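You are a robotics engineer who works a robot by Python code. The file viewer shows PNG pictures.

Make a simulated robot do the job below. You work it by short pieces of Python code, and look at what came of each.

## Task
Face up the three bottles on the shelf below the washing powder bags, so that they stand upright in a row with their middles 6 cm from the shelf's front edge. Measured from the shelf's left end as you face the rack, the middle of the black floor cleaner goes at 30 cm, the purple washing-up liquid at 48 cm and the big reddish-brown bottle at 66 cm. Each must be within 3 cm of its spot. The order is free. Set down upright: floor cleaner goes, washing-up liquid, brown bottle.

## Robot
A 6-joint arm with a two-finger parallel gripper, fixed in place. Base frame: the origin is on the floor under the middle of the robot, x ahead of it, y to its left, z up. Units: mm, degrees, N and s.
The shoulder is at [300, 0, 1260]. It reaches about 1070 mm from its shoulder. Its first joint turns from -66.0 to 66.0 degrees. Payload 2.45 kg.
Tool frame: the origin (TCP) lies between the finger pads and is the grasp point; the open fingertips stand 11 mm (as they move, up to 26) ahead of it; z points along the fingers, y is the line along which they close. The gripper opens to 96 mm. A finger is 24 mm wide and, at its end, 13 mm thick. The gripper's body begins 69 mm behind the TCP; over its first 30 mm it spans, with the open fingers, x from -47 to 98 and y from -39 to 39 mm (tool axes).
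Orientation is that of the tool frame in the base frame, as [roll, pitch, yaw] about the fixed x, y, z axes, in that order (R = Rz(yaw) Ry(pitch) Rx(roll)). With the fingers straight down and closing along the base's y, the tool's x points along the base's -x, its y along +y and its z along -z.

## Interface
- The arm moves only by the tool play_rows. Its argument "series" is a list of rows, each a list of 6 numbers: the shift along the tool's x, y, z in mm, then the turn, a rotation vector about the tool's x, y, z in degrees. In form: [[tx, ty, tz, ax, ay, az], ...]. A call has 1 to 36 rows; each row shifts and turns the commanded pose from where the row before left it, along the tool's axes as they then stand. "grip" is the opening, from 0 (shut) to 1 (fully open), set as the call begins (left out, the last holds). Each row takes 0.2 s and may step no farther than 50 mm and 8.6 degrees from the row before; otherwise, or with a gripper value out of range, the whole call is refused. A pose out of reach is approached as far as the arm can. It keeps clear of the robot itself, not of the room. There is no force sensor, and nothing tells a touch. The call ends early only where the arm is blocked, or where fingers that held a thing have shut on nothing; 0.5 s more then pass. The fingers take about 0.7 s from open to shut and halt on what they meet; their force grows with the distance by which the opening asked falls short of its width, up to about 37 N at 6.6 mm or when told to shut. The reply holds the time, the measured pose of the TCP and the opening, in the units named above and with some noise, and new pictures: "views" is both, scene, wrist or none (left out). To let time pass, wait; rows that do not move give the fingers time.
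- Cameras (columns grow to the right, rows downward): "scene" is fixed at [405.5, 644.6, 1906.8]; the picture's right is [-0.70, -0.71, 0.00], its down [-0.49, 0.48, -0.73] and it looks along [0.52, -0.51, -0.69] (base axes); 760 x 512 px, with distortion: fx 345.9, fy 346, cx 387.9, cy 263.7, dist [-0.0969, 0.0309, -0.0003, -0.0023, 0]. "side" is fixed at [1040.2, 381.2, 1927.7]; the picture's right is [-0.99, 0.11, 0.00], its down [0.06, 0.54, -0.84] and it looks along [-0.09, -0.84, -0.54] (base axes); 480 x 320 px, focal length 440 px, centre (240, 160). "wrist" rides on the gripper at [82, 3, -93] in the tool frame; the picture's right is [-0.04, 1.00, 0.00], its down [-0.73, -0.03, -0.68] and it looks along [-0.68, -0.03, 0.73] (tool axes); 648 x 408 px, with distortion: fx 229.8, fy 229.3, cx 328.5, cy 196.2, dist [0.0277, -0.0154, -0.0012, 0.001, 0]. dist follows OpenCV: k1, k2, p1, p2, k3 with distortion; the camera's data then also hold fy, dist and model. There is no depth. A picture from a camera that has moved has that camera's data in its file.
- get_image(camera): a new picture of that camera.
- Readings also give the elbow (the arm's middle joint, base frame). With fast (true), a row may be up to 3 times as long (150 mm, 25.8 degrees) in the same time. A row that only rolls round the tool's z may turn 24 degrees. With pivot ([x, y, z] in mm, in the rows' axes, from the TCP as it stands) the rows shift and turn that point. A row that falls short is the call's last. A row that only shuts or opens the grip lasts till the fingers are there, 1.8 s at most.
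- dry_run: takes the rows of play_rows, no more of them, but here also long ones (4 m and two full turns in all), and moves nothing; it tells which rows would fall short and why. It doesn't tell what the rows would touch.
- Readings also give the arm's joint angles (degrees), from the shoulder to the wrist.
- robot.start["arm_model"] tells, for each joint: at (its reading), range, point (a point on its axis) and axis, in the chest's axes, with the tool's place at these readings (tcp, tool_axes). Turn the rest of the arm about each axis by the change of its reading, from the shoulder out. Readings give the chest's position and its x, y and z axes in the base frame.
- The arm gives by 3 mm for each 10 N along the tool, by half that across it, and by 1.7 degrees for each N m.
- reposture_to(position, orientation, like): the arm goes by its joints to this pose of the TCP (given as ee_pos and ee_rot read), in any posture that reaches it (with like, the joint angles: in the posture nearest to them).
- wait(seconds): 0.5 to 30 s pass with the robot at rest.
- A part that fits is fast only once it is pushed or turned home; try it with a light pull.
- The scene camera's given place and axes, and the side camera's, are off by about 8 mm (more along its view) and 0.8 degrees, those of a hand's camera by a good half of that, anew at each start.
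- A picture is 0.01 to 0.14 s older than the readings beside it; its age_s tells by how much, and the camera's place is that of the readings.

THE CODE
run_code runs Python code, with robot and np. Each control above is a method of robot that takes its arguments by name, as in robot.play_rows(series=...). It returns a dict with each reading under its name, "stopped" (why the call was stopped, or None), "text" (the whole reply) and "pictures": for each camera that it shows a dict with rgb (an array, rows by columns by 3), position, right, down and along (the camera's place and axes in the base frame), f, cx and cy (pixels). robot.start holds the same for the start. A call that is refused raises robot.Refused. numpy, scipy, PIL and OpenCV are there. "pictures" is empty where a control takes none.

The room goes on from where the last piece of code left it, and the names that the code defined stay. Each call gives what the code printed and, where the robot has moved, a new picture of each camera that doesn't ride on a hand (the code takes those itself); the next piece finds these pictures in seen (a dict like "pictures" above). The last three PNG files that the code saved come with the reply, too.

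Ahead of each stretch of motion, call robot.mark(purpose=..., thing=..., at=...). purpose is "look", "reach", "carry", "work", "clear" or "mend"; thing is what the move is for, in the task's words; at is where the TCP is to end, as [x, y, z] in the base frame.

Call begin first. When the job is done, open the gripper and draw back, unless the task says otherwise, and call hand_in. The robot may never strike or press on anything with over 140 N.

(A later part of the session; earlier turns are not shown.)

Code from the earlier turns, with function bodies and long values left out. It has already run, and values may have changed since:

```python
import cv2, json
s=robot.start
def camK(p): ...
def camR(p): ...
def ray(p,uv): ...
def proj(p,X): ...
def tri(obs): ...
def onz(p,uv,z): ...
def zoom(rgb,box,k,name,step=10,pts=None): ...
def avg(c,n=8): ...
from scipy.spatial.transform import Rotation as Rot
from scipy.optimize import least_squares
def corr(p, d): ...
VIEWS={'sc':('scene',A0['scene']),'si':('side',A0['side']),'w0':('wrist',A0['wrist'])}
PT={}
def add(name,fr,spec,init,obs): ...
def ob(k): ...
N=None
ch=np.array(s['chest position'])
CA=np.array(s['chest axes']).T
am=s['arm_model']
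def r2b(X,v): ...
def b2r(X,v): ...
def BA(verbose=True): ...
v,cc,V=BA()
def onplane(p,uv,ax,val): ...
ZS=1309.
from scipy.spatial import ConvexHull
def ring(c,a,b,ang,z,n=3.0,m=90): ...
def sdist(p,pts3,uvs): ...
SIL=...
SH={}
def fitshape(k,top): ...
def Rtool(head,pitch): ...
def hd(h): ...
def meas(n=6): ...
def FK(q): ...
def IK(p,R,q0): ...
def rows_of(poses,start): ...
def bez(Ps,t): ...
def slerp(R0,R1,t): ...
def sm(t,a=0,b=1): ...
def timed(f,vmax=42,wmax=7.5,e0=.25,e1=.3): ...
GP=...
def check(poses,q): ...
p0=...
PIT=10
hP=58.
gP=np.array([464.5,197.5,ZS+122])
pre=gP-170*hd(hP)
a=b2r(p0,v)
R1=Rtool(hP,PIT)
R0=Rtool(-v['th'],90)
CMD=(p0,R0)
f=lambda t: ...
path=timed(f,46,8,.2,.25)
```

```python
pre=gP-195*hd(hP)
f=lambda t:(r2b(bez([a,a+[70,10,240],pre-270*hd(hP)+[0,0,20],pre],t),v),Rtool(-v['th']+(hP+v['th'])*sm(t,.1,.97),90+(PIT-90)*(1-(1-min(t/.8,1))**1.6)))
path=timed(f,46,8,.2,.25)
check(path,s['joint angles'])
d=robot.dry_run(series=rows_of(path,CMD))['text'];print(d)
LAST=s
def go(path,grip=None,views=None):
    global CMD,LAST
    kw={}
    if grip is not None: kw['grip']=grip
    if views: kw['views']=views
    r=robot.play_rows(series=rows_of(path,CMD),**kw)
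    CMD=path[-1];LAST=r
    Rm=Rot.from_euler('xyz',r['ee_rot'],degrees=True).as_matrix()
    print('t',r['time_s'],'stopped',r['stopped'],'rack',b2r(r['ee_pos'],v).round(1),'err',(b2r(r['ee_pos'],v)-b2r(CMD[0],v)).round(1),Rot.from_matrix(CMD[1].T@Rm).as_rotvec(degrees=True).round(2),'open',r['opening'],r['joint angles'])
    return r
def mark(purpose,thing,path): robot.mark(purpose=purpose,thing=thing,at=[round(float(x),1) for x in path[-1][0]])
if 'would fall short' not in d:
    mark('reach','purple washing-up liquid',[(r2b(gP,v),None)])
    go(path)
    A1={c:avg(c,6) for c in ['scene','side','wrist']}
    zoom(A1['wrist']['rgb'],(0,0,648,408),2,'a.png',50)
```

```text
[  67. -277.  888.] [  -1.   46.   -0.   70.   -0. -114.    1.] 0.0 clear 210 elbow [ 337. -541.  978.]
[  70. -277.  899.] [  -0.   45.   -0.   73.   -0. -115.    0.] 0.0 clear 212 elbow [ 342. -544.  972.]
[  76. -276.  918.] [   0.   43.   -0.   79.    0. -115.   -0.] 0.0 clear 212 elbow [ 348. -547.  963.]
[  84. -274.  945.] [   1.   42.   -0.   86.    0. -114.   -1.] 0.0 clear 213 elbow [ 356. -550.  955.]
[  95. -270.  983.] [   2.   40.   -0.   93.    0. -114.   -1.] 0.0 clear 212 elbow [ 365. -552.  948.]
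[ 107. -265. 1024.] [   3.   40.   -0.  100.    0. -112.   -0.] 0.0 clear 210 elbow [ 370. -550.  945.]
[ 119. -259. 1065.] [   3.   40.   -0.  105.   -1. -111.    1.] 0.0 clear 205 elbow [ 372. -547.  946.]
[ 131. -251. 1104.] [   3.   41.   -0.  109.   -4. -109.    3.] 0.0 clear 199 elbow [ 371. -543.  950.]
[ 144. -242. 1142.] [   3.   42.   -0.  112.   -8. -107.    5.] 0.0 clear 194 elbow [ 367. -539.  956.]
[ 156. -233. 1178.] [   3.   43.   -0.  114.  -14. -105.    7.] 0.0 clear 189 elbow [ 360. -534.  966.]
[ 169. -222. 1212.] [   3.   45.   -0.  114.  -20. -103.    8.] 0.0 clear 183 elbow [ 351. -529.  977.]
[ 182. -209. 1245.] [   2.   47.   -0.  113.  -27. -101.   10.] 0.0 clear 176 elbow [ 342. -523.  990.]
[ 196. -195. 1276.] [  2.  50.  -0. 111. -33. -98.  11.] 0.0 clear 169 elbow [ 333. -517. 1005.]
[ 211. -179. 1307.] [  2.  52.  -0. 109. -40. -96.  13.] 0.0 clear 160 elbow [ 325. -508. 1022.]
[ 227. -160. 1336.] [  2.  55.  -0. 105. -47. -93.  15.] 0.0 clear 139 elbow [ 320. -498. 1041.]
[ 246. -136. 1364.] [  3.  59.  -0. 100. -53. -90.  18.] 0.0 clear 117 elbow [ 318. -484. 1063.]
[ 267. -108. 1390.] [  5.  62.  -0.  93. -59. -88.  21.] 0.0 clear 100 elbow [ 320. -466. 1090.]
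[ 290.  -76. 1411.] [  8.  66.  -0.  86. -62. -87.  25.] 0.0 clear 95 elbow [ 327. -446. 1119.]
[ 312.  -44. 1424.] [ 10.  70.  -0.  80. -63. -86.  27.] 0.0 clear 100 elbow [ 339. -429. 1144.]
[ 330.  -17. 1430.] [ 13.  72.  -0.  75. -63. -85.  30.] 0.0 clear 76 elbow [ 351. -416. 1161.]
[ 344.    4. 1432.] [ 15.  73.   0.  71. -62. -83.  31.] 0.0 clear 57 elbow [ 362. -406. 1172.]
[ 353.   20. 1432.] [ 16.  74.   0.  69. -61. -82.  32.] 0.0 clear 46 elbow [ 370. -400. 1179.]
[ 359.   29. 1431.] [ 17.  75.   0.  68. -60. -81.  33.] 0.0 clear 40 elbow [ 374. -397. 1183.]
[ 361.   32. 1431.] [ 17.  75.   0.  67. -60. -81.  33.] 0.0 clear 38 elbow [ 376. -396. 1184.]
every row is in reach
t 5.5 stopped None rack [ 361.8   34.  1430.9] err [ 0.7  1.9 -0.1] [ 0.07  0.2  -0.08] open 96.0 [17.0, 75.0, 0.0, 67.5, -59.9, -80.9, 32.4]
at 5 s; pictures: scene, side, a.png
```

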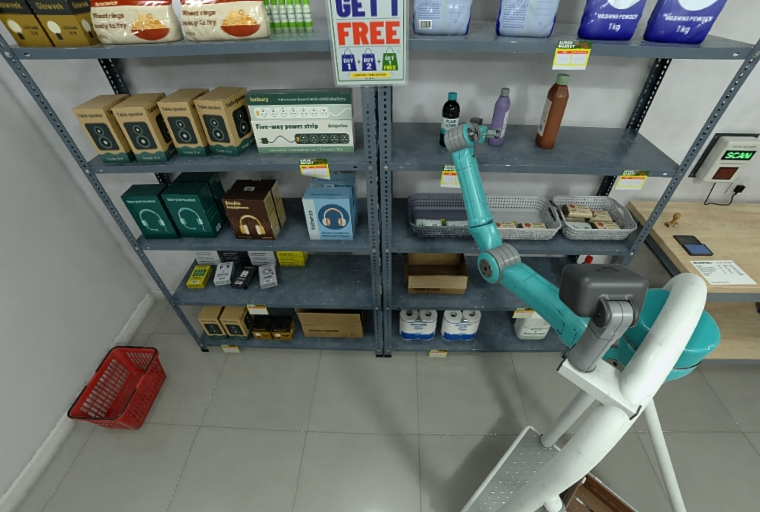

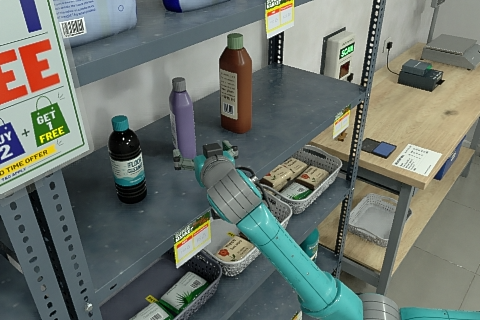

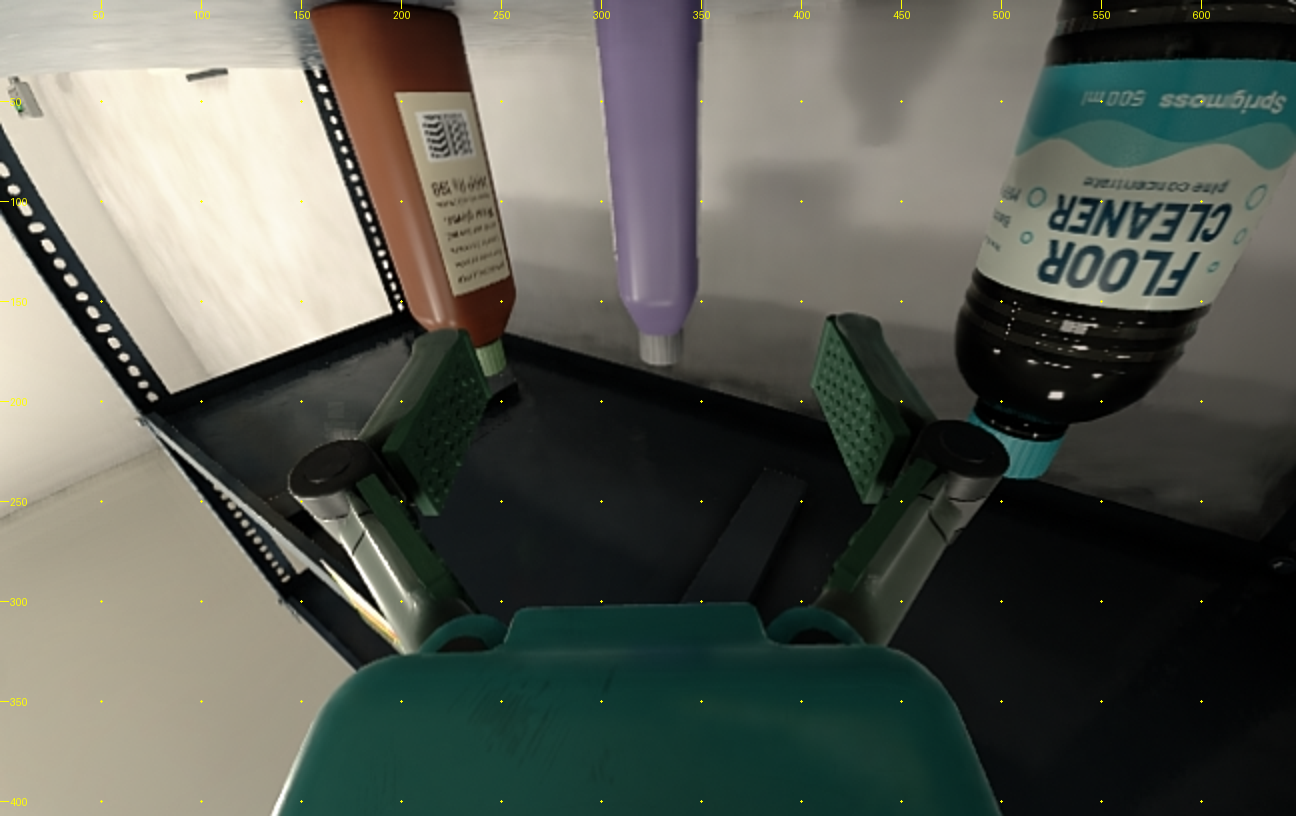

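```python
def model(k,c=None,ang=None,dz=0):
    x=SH[k];c=x[:2] if c is None else c;ang=x[4] if ang is None else ang
    a,b,n=(x[2],x[2],2) if k=='K' else (x[2],x[3],x[5])
    top={'K':150,'P':160,'B':205}[k];rc={'K':15,'P':14.5,'B':19}[k]
    return np.vstack([ring(c,a,b,ang,ZS+dz,n,40),ring(c,a,b,ang,ZS+top/2+dz,n,40),ring(c,a,b,ang,ZS+top+dz,n,40),ring(c,rc,rc,0,v[f'cap{k}.2']+dz,2,16)])
W=corr(A1['wrist'],cc['wrist'])
edge=np.array([[u,vv,z] for u in range(0,1172,15) for vv in (0,402) for z in (ZS,1684)]+[[1172,vv,z] for vv in range(0,402,15) for z in (ZS,1684)],float)
def vis(p,X):
    Xb=r2b(X,v);Xc=(Xb-p['position'])@camR(p);m=Xc[:,2]>0.45*np.linalg.norm(Xc,axis=1);return proj(p,Xb[m])
zoom(W['rgb'],(0,0,648,260),3,'a.png',50,vis(W,np.vstack([model(k) for k in 'KPB']+[edge])))
pm=np.array(LAST['ee_pos']);Rm=Rot.from_euler('xyz',LAST['ee_rot'],degrees=True).as_matrix()
ft=np.array([[x,y,z] for x in(-11,11) for y in(-48,48) for z in(11,-26)])@Rm.T+pm
print(proj(W,ft).round(1))
zoom(A1['side']['rgb'],(150,110,290,250),7,'b.png',10,proj(V['si'],ft))
zoom(A1['scene']['rgb'],(420,90,530,200),9,'c.png',10,proj(V['sc'],ft))
```

```text
[[250.  199.2]
 [232.2 248.6]
 [402.6 193.7]
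 [420.5 242.9]
 [239.2 171.3]
 [216.1 220.4]
 [409.6 164.5]
 [431.8 213.1]]
at 5 s; pictures: a.png, b.png, c.png
```

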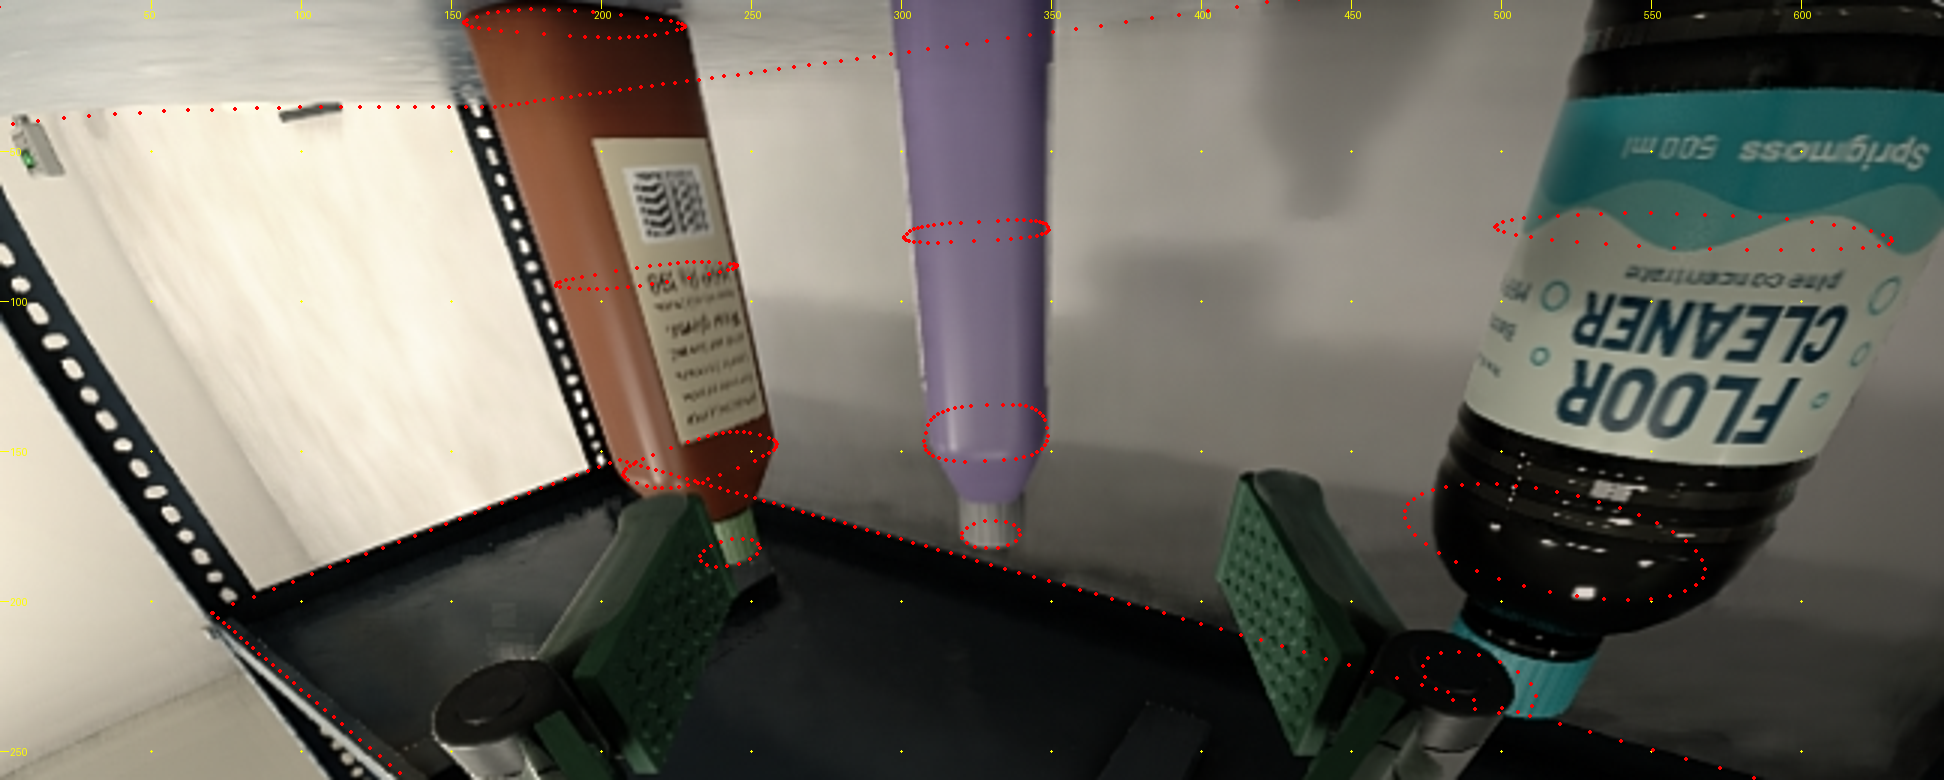

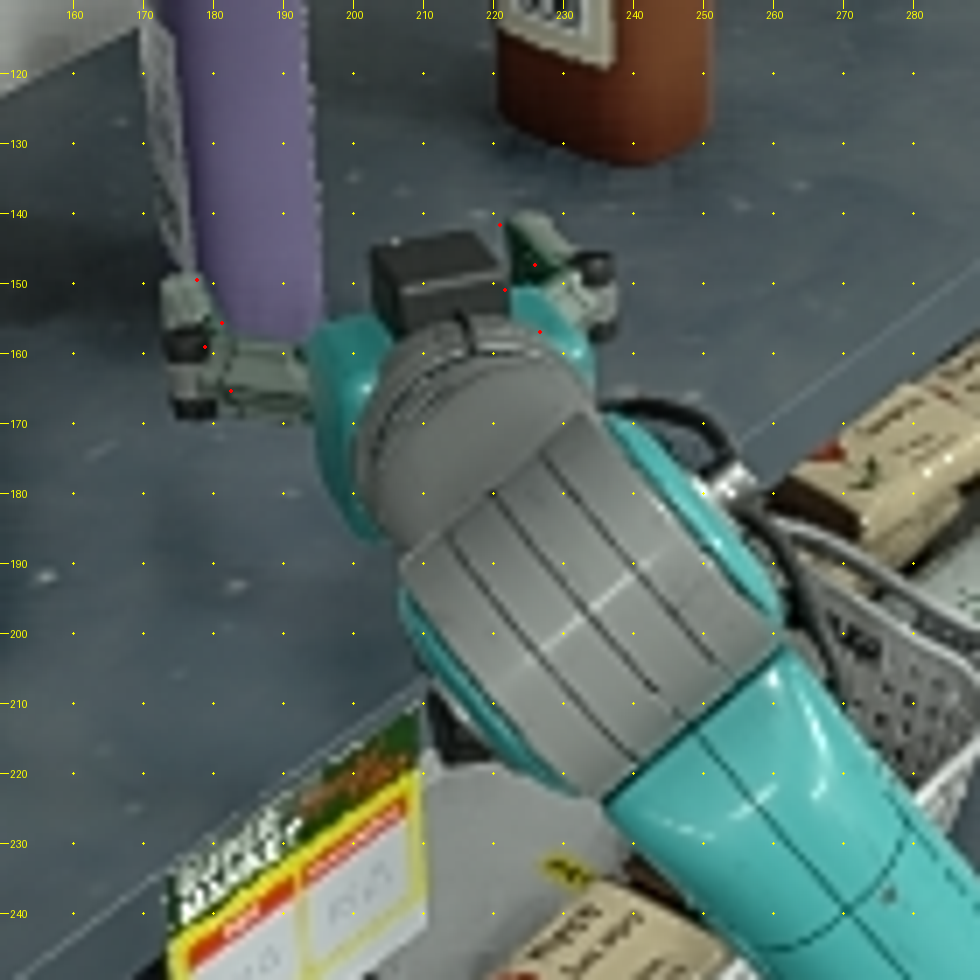

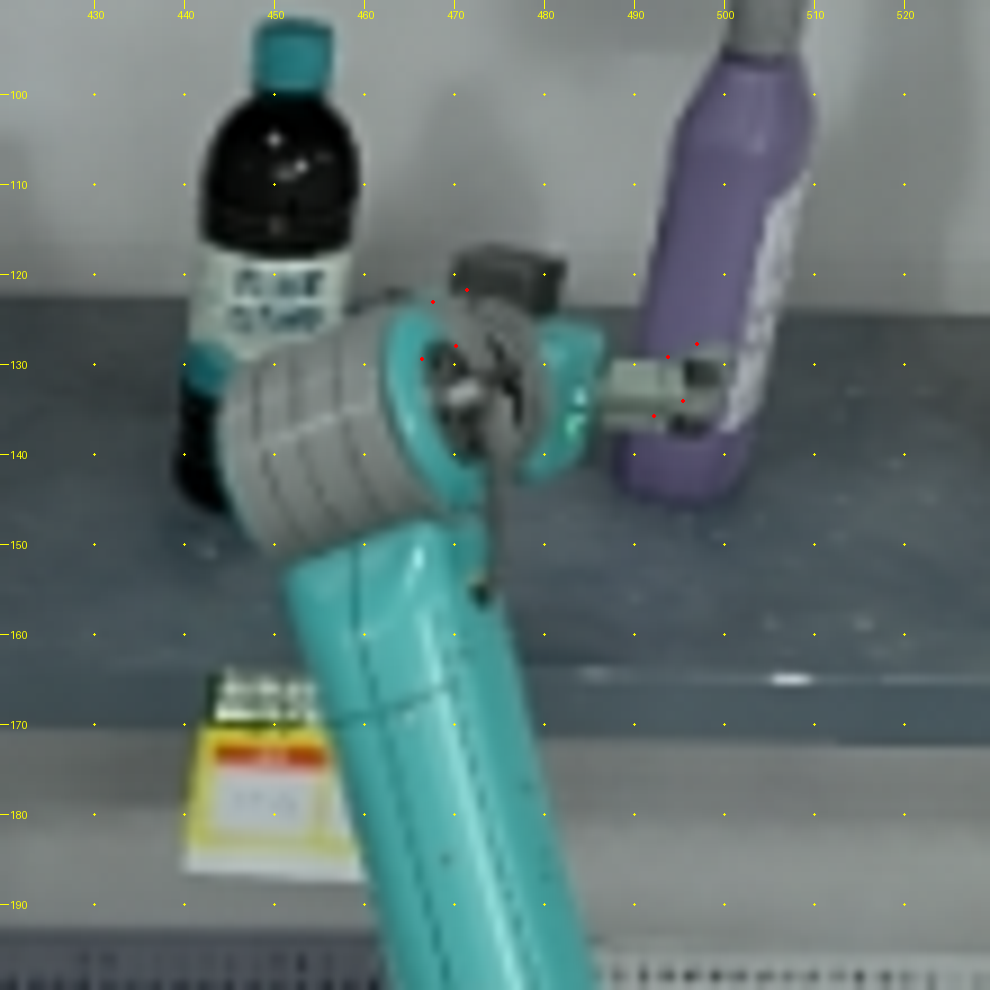

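```python
VIEWS['w1']=('wrist',A1['wrist'])
PT['capK'][2]['w1']=(504.5,228.5);PT['capP'][2]['w1']=(330.3,177.5);PT['capB'][2]['w1']=(243.5,183.5)
add('lb1','r',(N,N,N),(635,160,1350),{'w1':(197.2,45.8),'si':(237,119.5),'sc':(542,136.8)})
add('lb2','r',(N,N,N),(635,215,1350),{'w1':(234.3,45.3),'si':(220.7,113.5)})
add('lb3','r',(N,N,N),(635,160,1490),{'w1':(226.7,147.7),'si':(236.5,73),'sc':(551.6,101)})
add('lb4','r',(N,N,N),(635,215,1490),{'w1':(254,137.5),'si':(219.6,68.2)})
v_old=dict(v)
v,cc,V=BA()
for uv in [(95,291.5),(160,243.3),(230,191.8),(280,155),(320,125.5)]: print(onplane(V['si'],uv,1,0.5).round(1))
for uv in [(36,190),(77.5,319)]: print('post',onplane(V['si'],uv,1,-2).round(1))
ZS=v['z3']+15
SIL['K']['w1']=[(522,30),(510,66),(497,104),(487,134),(605,153),(622,117),(640,83)]
SIL['P']['w1']=[(297,5),(301,50),(305,100),(307,128),(350.5,5),(349,60),(348,110)]
SIL['B']['w1']=[(158,15),(172,55),(190,105),(201,137),(230,15),(238,50),(248,100),(255,132)]
fitshape('K',150);fitshape('P',165);fitshape('B',212)
print(ZS)
```

```text
capK [ 260.8  164.3 1508.9] {'sc': [-0.2, -0.0], 'si': [-0.5, 0.7], 'w1': [-0.3, 0.1]}
capP [ 464.   195.6 1520.2] {'sc': [0.3, 0.1], 'si': [0.6, -0.1], 'w1': [0.4, -0.0]}
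capB [ 663.5  187.4 1578.1] {'sc': [-0.1, 0.0], 'si': [-0.3, -0.1], 'w1': [-0.2, 0.0]}
tag1BL [ 227.4   -1.5 1211.8] {'sc': [-0.0, 0.2], 'si': [-0.1, -0.1]}
tag1BR [ 337.5   -1.5 1208. ] {'sc': [0.0, 0.0], 'si': [-0.0, -0.0]}
tag1TL [ 229.9   -1.5 1306.8] {'sc': [0.1, -0.5], 'si': [0.1, 0.3]}
tag1TR [ 339.7   -1.5 1301. ] {'sc': [-0.1, 0.1], 'si': [0.0, -0.1]}
tag2BL [ 921.3   -1.5 1218. ] {'sc': [-0.1, -0.1], 'si': [0.2, 0.1]}
tag2BR [1027.9   -1.5 1221.8] {'sc': [0.3, -0.3], 'si': [-0.2, 0.4]}
tag2TR [1021.2   -1.5 1304.4] {'sc': [-0.3, 0.2], 'si': [0.3, -0.3]}
tag3BL [ 539.7   -1.5 1636.5] {'sc': [0.4, 0.1], 'si': [-0.5, -0.0]}
tag3BR [ 643.8   -1.5 1640.8] {'sc': [-0.0, -0.2], 'si': [0.1, 0.1]}
boltL [  20.    -3.5 1291.2] {'sc': [0.2, 0.3], 'si': [0.1, 0.1]}
slotL [  75.3    0.  1291.2] {'sc': [-0.1, 0.2], 'si': [-0.0, -0.3]}
slotR [1092.3    0.  1291.2] {'sc': [0.1, 0.0], 'si': [0.1, 0.2]}
boltR [1149.8   -3.5 1291.2] {'sc': [0.0, -0.1], 'si': [0.0, -0.3]}
signBR [  83.2   -8.9 1586.3] {'sc': [-0.1, 0.2], 'si': [0.0, -0.1]}
scanTL [1617.1  438.4 1287.5] {'sc': [0.0, -0.1], 'si': [-0.0, 0.1]}
slotR4 [1092.3    0.  1694.7] {'sc': [-0.1, -0.2]}
boltR4 [1149.8   -3.5 1694.7] {'sc': [0.1, 0.2]}
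boltLL3 [ -37.8   -3.5 1291.2] {'sc': [0.1, 0.0]}
boltLL2 [-37.8  -3.5 885.9] {'sc': [0.1, -0.1]}
boltLL1 [-37.8  -3.5 482. ] {'sc': [0.1, 0.1], 'w0': [0.2, -0.1]}
boltLL0 [-37.8  -3.5  76.2] {'sc': [-0.0, 0.1], 'w0': [-0.3, 0.9]}
boltL1 [ 20.   -3.5 482. ] {'w0': [0.2, -0.1]}
boltL0 [20.  -3.5 76.2] {'sc': [-0.2, 0.2], 'w0': [-0.0, -0.0]}
slotL2 [ 75.3   0.  885.9] {'w0': [-0.0, 0.0]}
slotL1 [ 75.3   0.  482. ] {'w0': [0.0, 0.0], 'sc': [-0.0, -0.6]}
slotL0 [75.3  0.  76.2] {'w0': [0.3, -0.2], 'sc': [-0.2, 0.2]}
boltR2 [1149.8   -3.5  885.9] {'si': [-0.5, 0.2]}
tag0BL [274.5  -1.5   5.5] {'sc': [0.0, 0.1], 'w0': [-0.0, 0.0]}
tag0BR [377.7  -1.5   4.4] {'sc': [-0.6, 0.1], 'w0': [-0.2, -0.1]}
tile1 [-409.1 -471.4    0. ] {'sc': [0.1, -0.3], 'w0': [0.2, -0.0]}
tile2 [-1012.3  -471.4     0. ] {'sc': [0.1, 0.0], 'w0': [0.1, 0.1]}
footR [39.5 -1.   0. ] {'sc': [-0.1, -0.1], 'w0': [-0.0, -0.1]}
footL [-59.   -1.9   0. ] {'sc': [-0.2, -0.0], 'w0': [-0.1, -0.1]}
elb [645.5  59.2 977.8] {'sc': [0.3, 0.3]}
wr [1022.    47.5 1106. ] {'sc': [-0.1, -0.1]}
lb1 [ 635.6  158.7 1353.8] {'w1': [-0.2, -0.1], 'si': [-0.2, -0.4], 'sc': [-0.4, -0.5]}
lb2 [ 633.5  215.7 1354.2] {'w1': [0.1, -0.0], 'si': [0.1, 0.0]}
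lb3 [ 635.9  158.  1490.3] {'w1': [0.1, -0.0], 'si': [0.2, -0.2], 'sc': [-0.1, 0.3]}
lb4 [ 634.1  214.3 1490. ] {'w1': [0.2, -0.0], 'si': [0.3, 0.0]}
{'ox': (np.float64(1267.0), np.float64(2.2)), 'oy': (np.float64(-141.7), np.float64(2.8)), 'th': (np.float64(-135.1), np.float64(0.2)), 'vtag': (np.float64(-1.5), np.float64(1.6)), 'vb': (np.float64(-3.5), np.float64(0.9)), 'z3': (np.float64(1291.2), np.float64(1.9)), 'usl': (np.float64(75.3), np.float64(0.9)), 'usr': (np.float64(1092.3), np.float64(4.6)), 'ubr': (np.float64(1149.8), np.float64(4.7)), 'z4': (np.float64(1694.7), np.float64(2.5)), 'ubl': (np.float64(-37.8), np.float64(1.1)), 'z2': (np.float64(885.9), np.float64(1.9)), 'z1': (np.float64(482.0), np.float64(3.9)), 'z0': (np.float64(76.2), np.float64(6.3)), 'vtile': (np.float64(-471.4), np.float64(3.6))}
{'scene': array([ 2.67,  5.53,  2.77, -0.04, -0.77, -0.24]), 'side': array([-0.65,  0.86,  1.34, -0.19,  0.2 ,  0.4 ]), 'wrist': array([-0.05,  0.33,  0.99,  0.21,  0.06,  0.49])}
[  40.4    0.5 1308.2]
[ 195.2    0.5 1308. ]
[ 414.2    0.5 1306.6]
[ 620.3    0.5 1305.2]
[ 829.2    0.5 1304.1]
post [  -3.9   -2.  1559.7]
post [  -3.7   -2.  1280.1]
K [258.1 171.7  37.5  25.  116.6   3. ] 1121.4 [  0.2   0.6   0.2 100.   19.9   0.7]
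P [464.5 197.6  36.4  25.3  60.    4. ] 13.6 [0.7 0.9 1.8 0.3 1.  0.5]
B [665.4 188.3  42.5  32.7  93.9   3.1] 8.0 [0.7 0.7 1.2 1.7 4.6 0.5]
1306.234666468873
at 5 s; pictures: none, as the robot has not moved
```

```python
def sdist(p,pts3,uvs):
    K,D=camK(p);Xc=(r2b(pts3,v)-p['position'])@camR(p)
    h=ConvexHull(Xc[:,:2]/Xc[:,2:]*p['f'])
    n=cv2.undistortPointsIter(np.array(uvs,float)[:,None],K,D,None,None,(3,100,1e-9))[:,0]*p['f']
    return (n@h.equations[:,:2].T+h.equations[:,2]).max(1)
fitshape('K',150);fitshape('P',165);fitshape('B',212)
ZS=1306.5;U0=-2.
hP=59.;gP=np.array([464.3,197.,1429.])-2*hd(hP)
def line(p1,R1,**kw):
    p0_,R0_=CMD
    return timed(lambda t:(p0_+(p1-p0_)*t,slerp(R0_,R1,t)),**kw)
pin=line(r2b(gP,v),Rtool(hP,PIT),vmax=32,e0=.25,e1=.5)
check(pin,LAST['joint angles'])
tP=np.array([U0+480,60,gP[2]])-2*hd(hP)
print(robot.dry_run(series=rows_of(pin+[(r2b(gP+[0,0,20],v),Rtool(hP,PIT)),(r2b(tP+[0,0,20],v),Rtool(hP,PIT)),(r2b(tP,v),Rtool(hP,PIT))],CMD))['text'])
```

```text
K [263.5 167.4  32.6  25.   83.9   3. ] 31.1 [  0.3   0.6   0.2 100.   22.1   0.7]
P [464.5 197.6  36.4  25.3  59.9   4. ] 13.6 [0.6 0.9 1.7 0.3 1.  0.5]
B [665.4 188.4  42.4  32.8  93.9   3.2] 9.1 [0.7 0.7 1.2 1.7 4.4 0.5]
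[ 366.   38. 1431.] [ 17.  75.  -0.  66. -60. -80.  33.] 0.0 clear 38 elbow [ 380. -393. 1186.]
[ 376.   54. 1431.] [ 19.  76.   0.  64. -59. -78.  34.] 0.0 clear 36 elbow [ 388. -387. 1194.]
[ 391.   78. 1430.] [ 20.  78.   0.  59. -58. -76.  36.] 0.0 clear 35 elbow [ 401. -379. 1208.]
[ 407.  104. 1430.] [ 22.  80.   0.  53. -57. -73.  38.] 0.0 clear 35 elbow [ 414. -372. 1226.]
[ 423.  130. 1430.] [ 24.  83.   0.  46. -56. -69.  41.] 0.0 clear 35 elbow [ 427. -365. 1249.]
[ 438.  154. 1430.] [ 26.  87.   0.  38. -57. -65.  44.] 0.0 clear 35 elbow [ 439. -361. 1276.]
[ 449.  172. 1429.] [ 27.  91.   0.  29. -58. -62.  48.] 0.0 clear 34 elbow [ 448. -360. 1308.]
[ 457.  185. 1429.] [ 28.  97.   0.  16. -61. -57.  55.] 0.0 clear 34 elbow [ 457. -365. 1354.]
[ 462.  193. 1429.] [ 28.  99.   0.  11. -62. -55.  57.] 4.3 clear 34 elbow [ 462. -367. 1369.]
[ 463.  195. 1429.] [ 29.  99.   0.  11. -62. -55.  57.] 5.9 clear 34 elbow [ 463. -367. 1369.]
would fall short: row 9, 10, 11 (row 9: the arm is stretched; short by 6.0 mm and 0.0 degrees; another posture of the arm reaches the last pose)
at 5 s; pictures: scene, side
```

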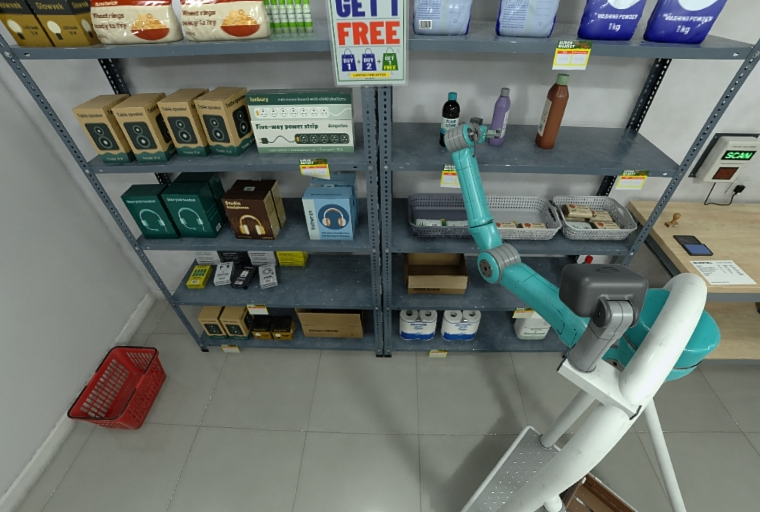

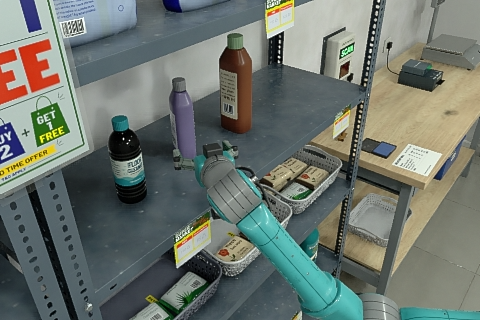

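```python
hP=64.;PP=7.;gP=np.array([464.4,197.3,1429.])-4*hd(hP);RP=Rtool(hP,PP)
a=b2r(CMD[0],v);Ra=CMD[1]
pin=timed(lambda t:(r2b(bez([a,gP-90*hd(hP),gP],t),v),slerp(Ra,RP,sm(t,0,.7))),vmax=32,e0=.25,e1=.5)
check(pin,LAST['joint angles'])
tP=np.array([U0+480,60,gP[2]])-4*hd(hP)
d=robot.dry_run(series=rows_of(pin+[(r2b(gP+[0,0,20],v),RP),(r2b(tP+[0,0,20],v),RP),(r2b(tP,v),RP)],CMD))['text'];print(d)
if 'would fall short' not in d:
    mark('reach','purple washing-up liquid',pin)
    r=go(pin)
    if not r['stopped']:
        r=go([CMD],grip=0,views='wrist')
        zoom(r['pictures']['wrist']['rgb'],(0,0,648,408),2,'a.png',50)
        zoom(avg('side',4)['rgb'],(90,20,290,220),5,'b.png',10,vis(V['si'],model('P')))
```

```text
[ 366.   38. 1431.] [ 17.  75.  -0.  66. -60. -80.  33.] 0.0 clear 38 elbow [ 380. -393. 1186.]
[ 377.   52. 1431.] [ 19.  76.  -0.  65. -59. -78.  34.] 0.0 clear 35 elbow [ 389. -388. 1190.]
[ 394.   76. 1430.] [ 21.  76.  -0.  62. -56. -75.  34.] 0.0 clear 34 elbow [ 404. -380. 1196.]
[ 411.  101. 1430.] [ 23.  77.  -0.  59. -54. -70.  34.] 0.0 clear 32 elbow [ 420. -372. 1202.]
[ 427.  127. 1429.] [ 25.  79.  -0.  55. -52. -66.  35.] 0.0 clear 30 elbow [ 435. -365. 1214.]
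[ 440.  151. 1429.] [ 27.  81.  -0.  49. -51. -62.  37.] 0.0 clear 30 elbow [ 447. -359. 1233.]
[ 450.  169. 1429.] [ 28.  84.  -0.  42. -52. -59.  40.] 0.0 clear 30 elbow [ 455. -356. 1255.]
[ 457.  183. 1429.] [ 29.  87.  -0.  36. -53. -57.  43.] 0.0 clear 30 elbow [ 460. -354. 1276.]
[ 461.  191. 1429.] [ 29.  89.  -0.  32. -54. -55.  45.] 0.0 clear 30 elbow [ 464. -354. 1291.]
[ 463.  194. 1429.] [ 29.  89.  -0.  30. -55. -54.  46.] 0.0 clear 30 elbow [ 465. -354. 1297.]
every row is in reach
t 8.5 stopped None rack [ 464.   193.5 1430.3] err [ 1.3 -0.2  1.3] [ 0.18  0.2  -0.08] open 96.0 [29.5, 88.8, 0.0, 32.2, -53.6, -55.2, 44.0]
t 9.8 stopped None rack [ 463.1  192.4 1430.5] err [ 0.4 -1.3  1.5] [ 0.07 -0.    0.14] open 51.0 [29.5, 88.7, 0.0, 32.4, -53.7, -55.1, 44.2]
at 10 s; pictures: scene, side, a.png, b.png
```

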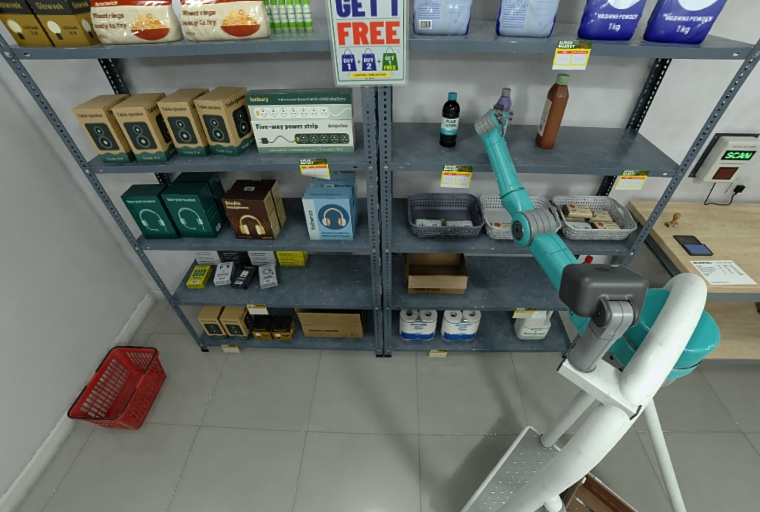

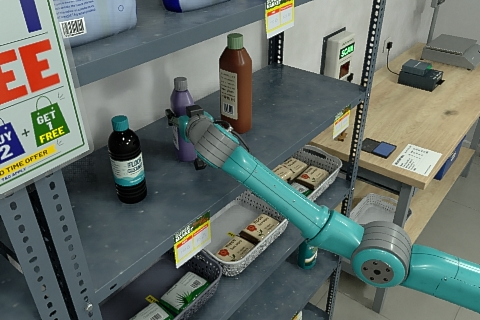

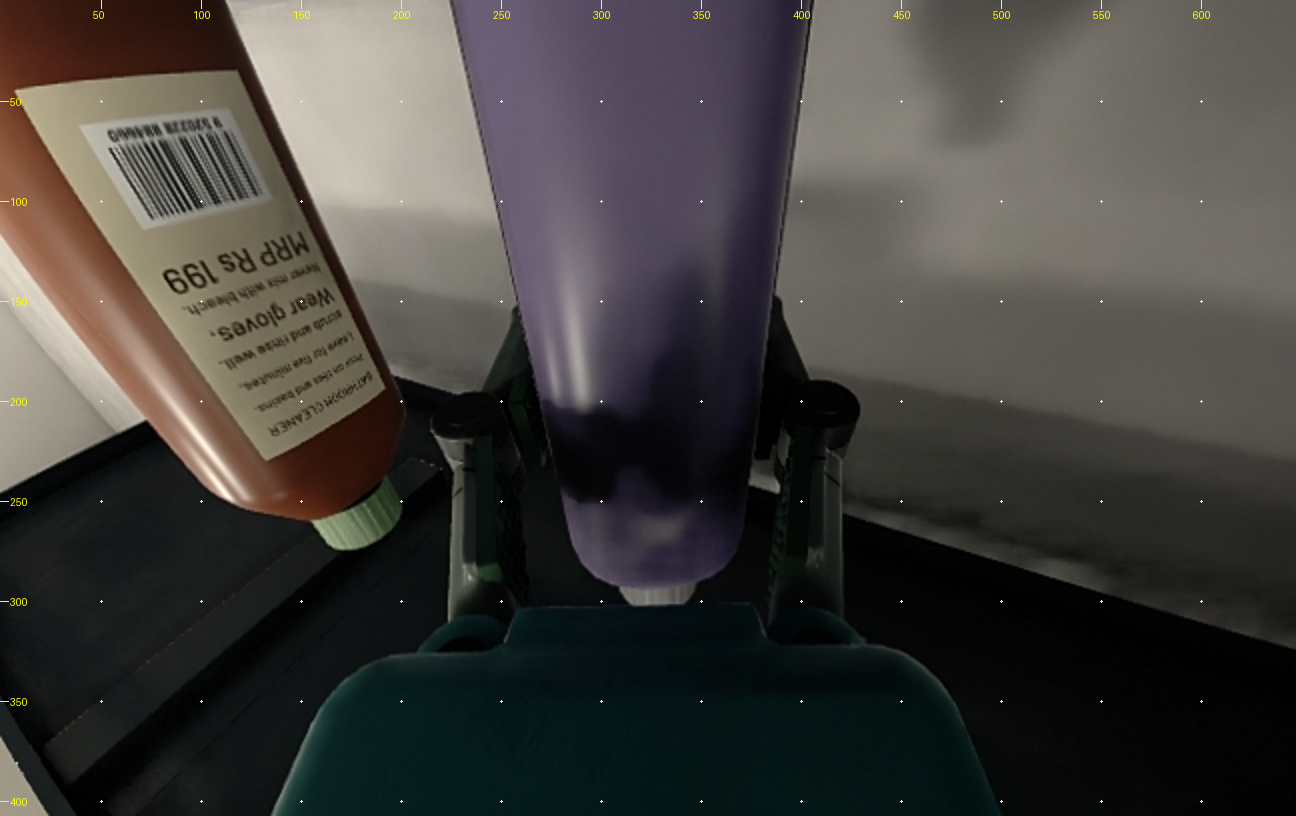

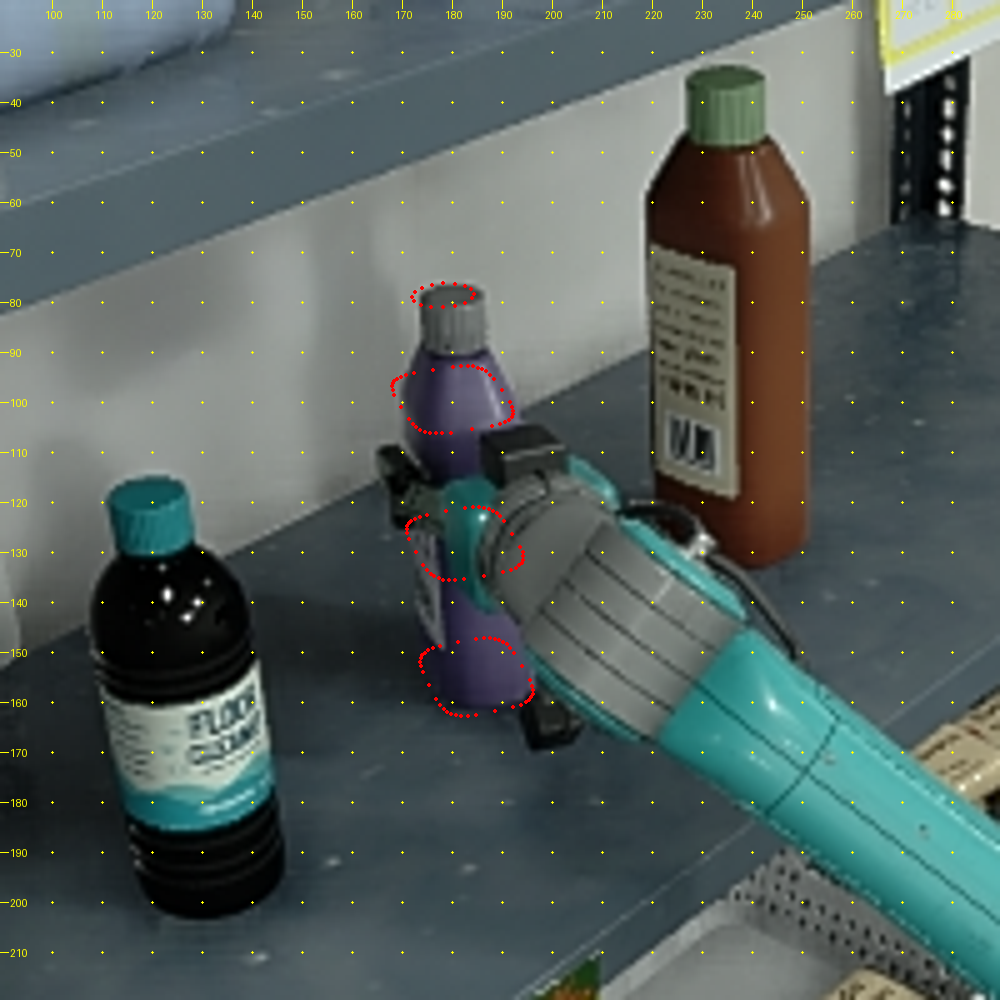

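```python
W2=avg('wrist',4)
def arc(tgt,R1,h=30,vmax=24):
    a=b2r(CMD[0],v);Ra=CMD[1];up=np.array([0,0,h])
    return timed(lambda t:(r2b(bez([a,a+up,a+up,tgt+up,tgt+up,tgt],t),v),slerp(Ra,R1,sm(t,.15,.85))),vmax=vmax,wmax=5,e0=.4,e1=.55)
pc=arc(tP+[-1.5,0,0.5],RP,22)
check(pc,LAST['joint angles'])
d=robot.dry_run(series=rows_of(pc,CMD))['text'];print(d)
if 'would fall short' not in d:
    mark('carry','purple washing-up liquid',pc)
    r=go(pc,views='wrist')
    zoom(r['pictures']['wrist']['rgb'],(0,0,648,408),2,'a.png',50)
    zoom(avg('side',4)['rgb'],(130,50,330,250),5,'b.png',10,vis(V['si'],model('P',(478,60),64)))
```

```text
[ 463.  194. 1431.] [ 29.  90.   0.  30. -55. -54.  46.] 0.0 clear 32 elbow [ 465. -354. 1300.]
[ 463.  193. 1438.] [ 29.  90.   0.  29. -54. -54.  45.] 0.0 clear 39 elbow [ 465. -355. 1305.]
[ 464.  184. 1445.] [ 29.  89.   0.  34. -53. -56.  42.] 0.0 clear 45 elbow [ 464. -354. 1291.]
[ 465.  169. 1448.] [ 29.  85.   0.  42. -51. -59.  38.] 0.0 clear 48 elbow [ 462. -353. 1266.]
[ 467.  148. 1449.] [ 29.  82.   0.  51. -49. -63.  34.] 0.0 clear 50 elbow [ 460. -354. 1239.]
[ 469.  125. 1450.] [ 28.  79.   0.  59. -47. -66.  30.] 0.0 clear 51 elbow [ 458. -357. 1214.]
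[ 471.  104. 1450.] [ 28.  76.   0.  65. -47. -69.  27.] 0.0 clear 50 elbow [ 456. -360. 1194.]
[ 472.   86. 1449.] [ 28.  74.   0.  70. -46. -71.  25.] 0.0 clear 49 elbow [ 455. -363. 1179.]
[ 473.   72. 1446.] [ 27.  73.   0.  74. -46. -73.  24.] 0.0 clear 47 elbow [ 453. -366. 1167.]
[ 474.   61. 1443.] [ 27.  71.   0.  77. -46. -74.  22.] 0.0 clear 43 elbow [ 453. -369. 1157.]
[ 475.   57. 1436.] [ 27.  70.   0.  78. -46. -74.  22.] 0.0 clear 37 elbow [ 453. -371. 1148.]
[ 475.   56. 1431.] [ 27.  70.   0.  79. -46. -74.  22.] 0.0 clear 32 elbow [ 453. -372. 1144.]
[ 475.   56. 1430.] [ 27.  69.   0.  79. -46. -74.  22.] 0.0 clear 30 elbow [ 453. -372. 1143.]
every row is in reach
t 12.6 stopped None rack [ 473.1   49.3 1440.6] err [-1.7 -7.2 11.1] [-0.49 -2.    1.  ] open 51.0 [27.1, 69.3, 0.0, 80.6, -45.8, -73.4, 22.3]
at 13 s; pictures: scene, side, a.png, b.png
```

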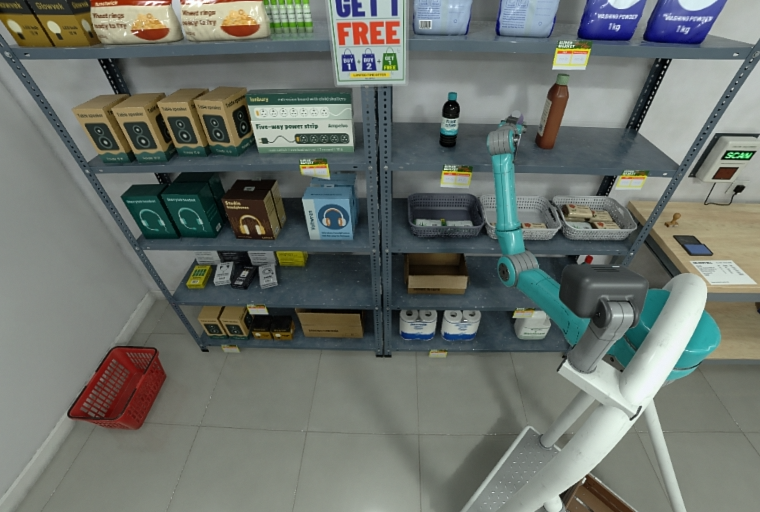

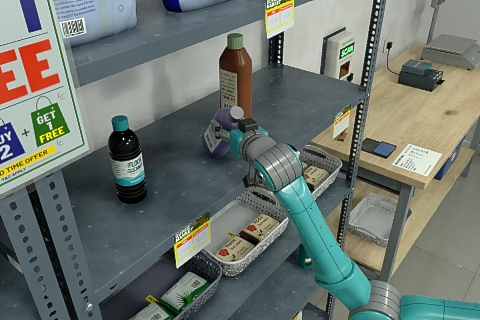

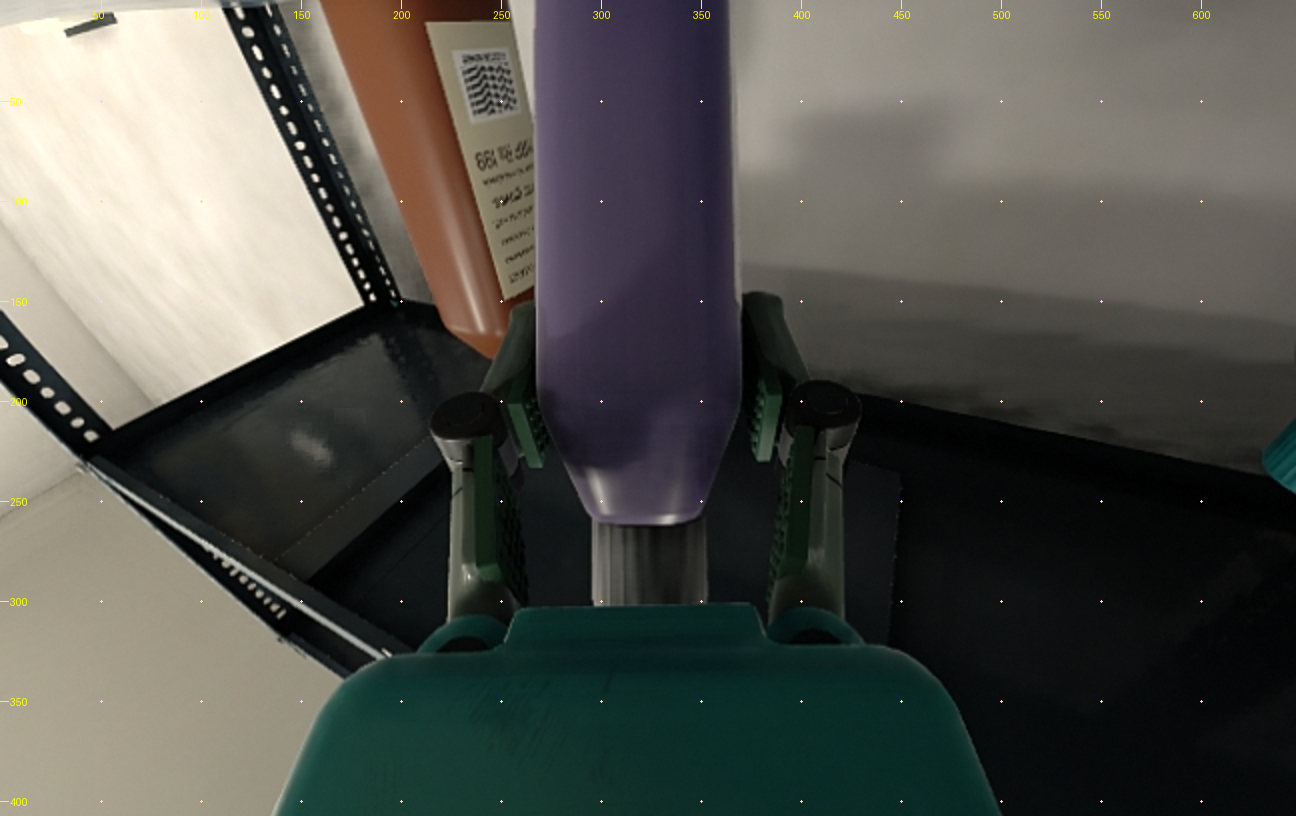

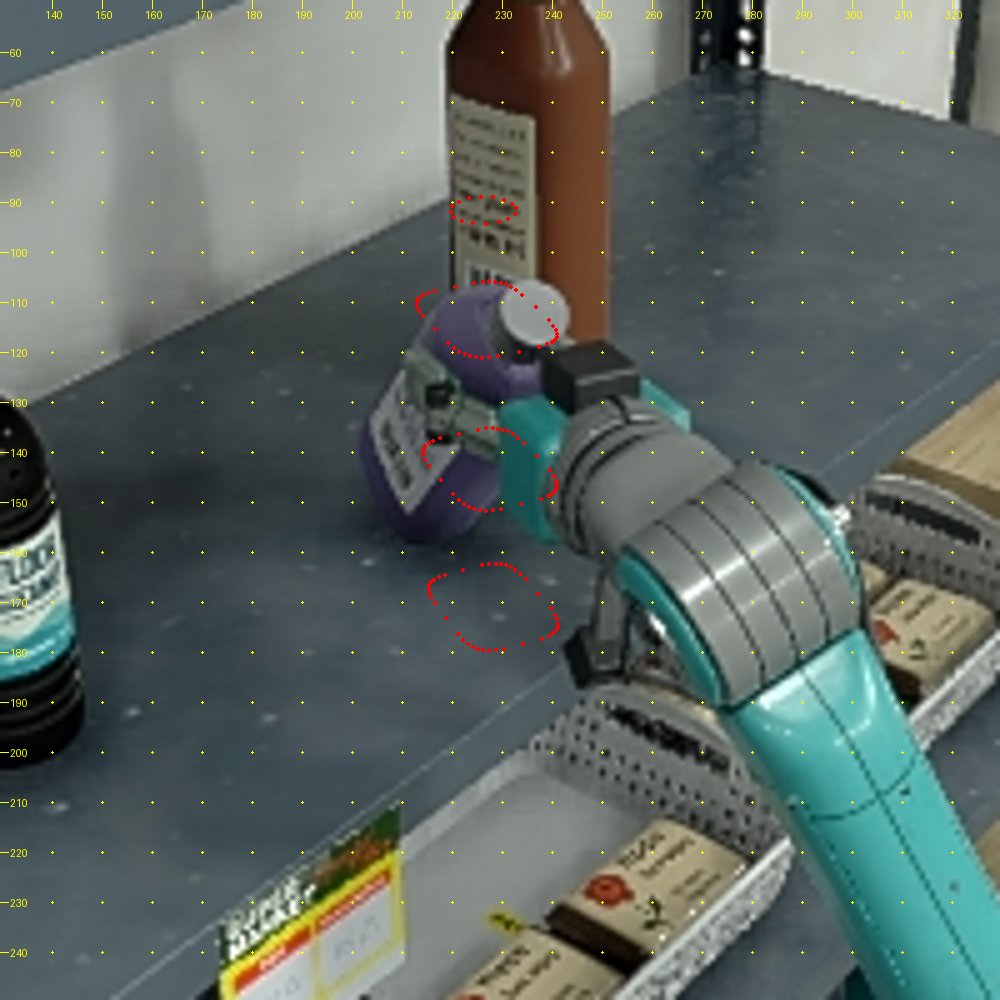

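```python
print(LAST['text'])
A2={c:avg(c,6) for c in ['scene','side','wrist']}
w=LAST['pictures']['wrist'];print(w['position'],w['age_s'],A2['wrist']['position'],A2['wrist']['along'],w['along'])
Rl=Rot.from_euler('xyz',LAST['ee_rot'],degrees=True).as_matrix()
CT=(Rl.T@(w['position']-LAST['ee_pos']),Rl.T@camR(w));print(CT)
def tcp_from(w):
    R=camR(w)@CT[1].T;return w['position']-R@CT[0],R
pn,Rn=tcp_from(A2['wrist']);print(b2r(pn,v),Rot.from_matrix(CMD[1].T@Rn).as_rotvec(degrees=True))
pf,Rf,_=FK(LAST['joint angles']);print('FK',b2r(pf,v),Rot.from_matrix(CMD[1].T@Rf).as_rotvec(degrees=True))
zoom(255*(A2['side']['rgb']/255)**.7,(190,95,310,205),10,'a.png',10)
zoom(255*(A2['scene']['rgb']/255)**.7,(470,100,560,190),11,'b.png',10)
zoom(255*(A2['wrist']['rgb']/255)**.6,(180,0,480,330),4,'c.png',20)
```

```text
time_s: 12.6
ee_pos: [966.5, -510.4, 1440.6]
ee_rot: [168.2, 84.9, 97.5]
opening: 51.0
joint angles: [27.1, 69.3, 0.0, 80.6, -45.8, -73.4, 22.3]
elbow: [684.0, -193.2, 1142.7]
joints allow a turn about the tool's z of: [150.0, -190.0]
chest position: [302.9, 1.2, 1258.4]
chest axes: [[1.0, 0.0002, -0.0015], [-0.0002, 1.0, -0.0004], [0.0015, 0.0004, 1.0]]
[ 938.9 -413.9 1366.9] 0.093 [ 938.9 -413.9 1366.9] [ 0.2243 -0.7594  0.6108] [ 0.2243 -0.7594  0.6108]
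(array([ 82.23338137,   4.42560149, -93.40120471]), array([[-0.03986949, -0.73408735, -0.67788361],
       [ 0.99920466, -0.0288238 , -0.02755428],
       [ 0.00068807, -0.67844303,  0.73465269]]))
[ 473.05601448   49.25375576 1440.6       ] [-0.48596456 -2.00371615  0.99634472]
FK [ 475.95169617   48.14322484 1442.9727177 ] [-0.43658911 -1.95730327  1.10334606]
at 13 s; pictures: a.png, b.png, c.png
```

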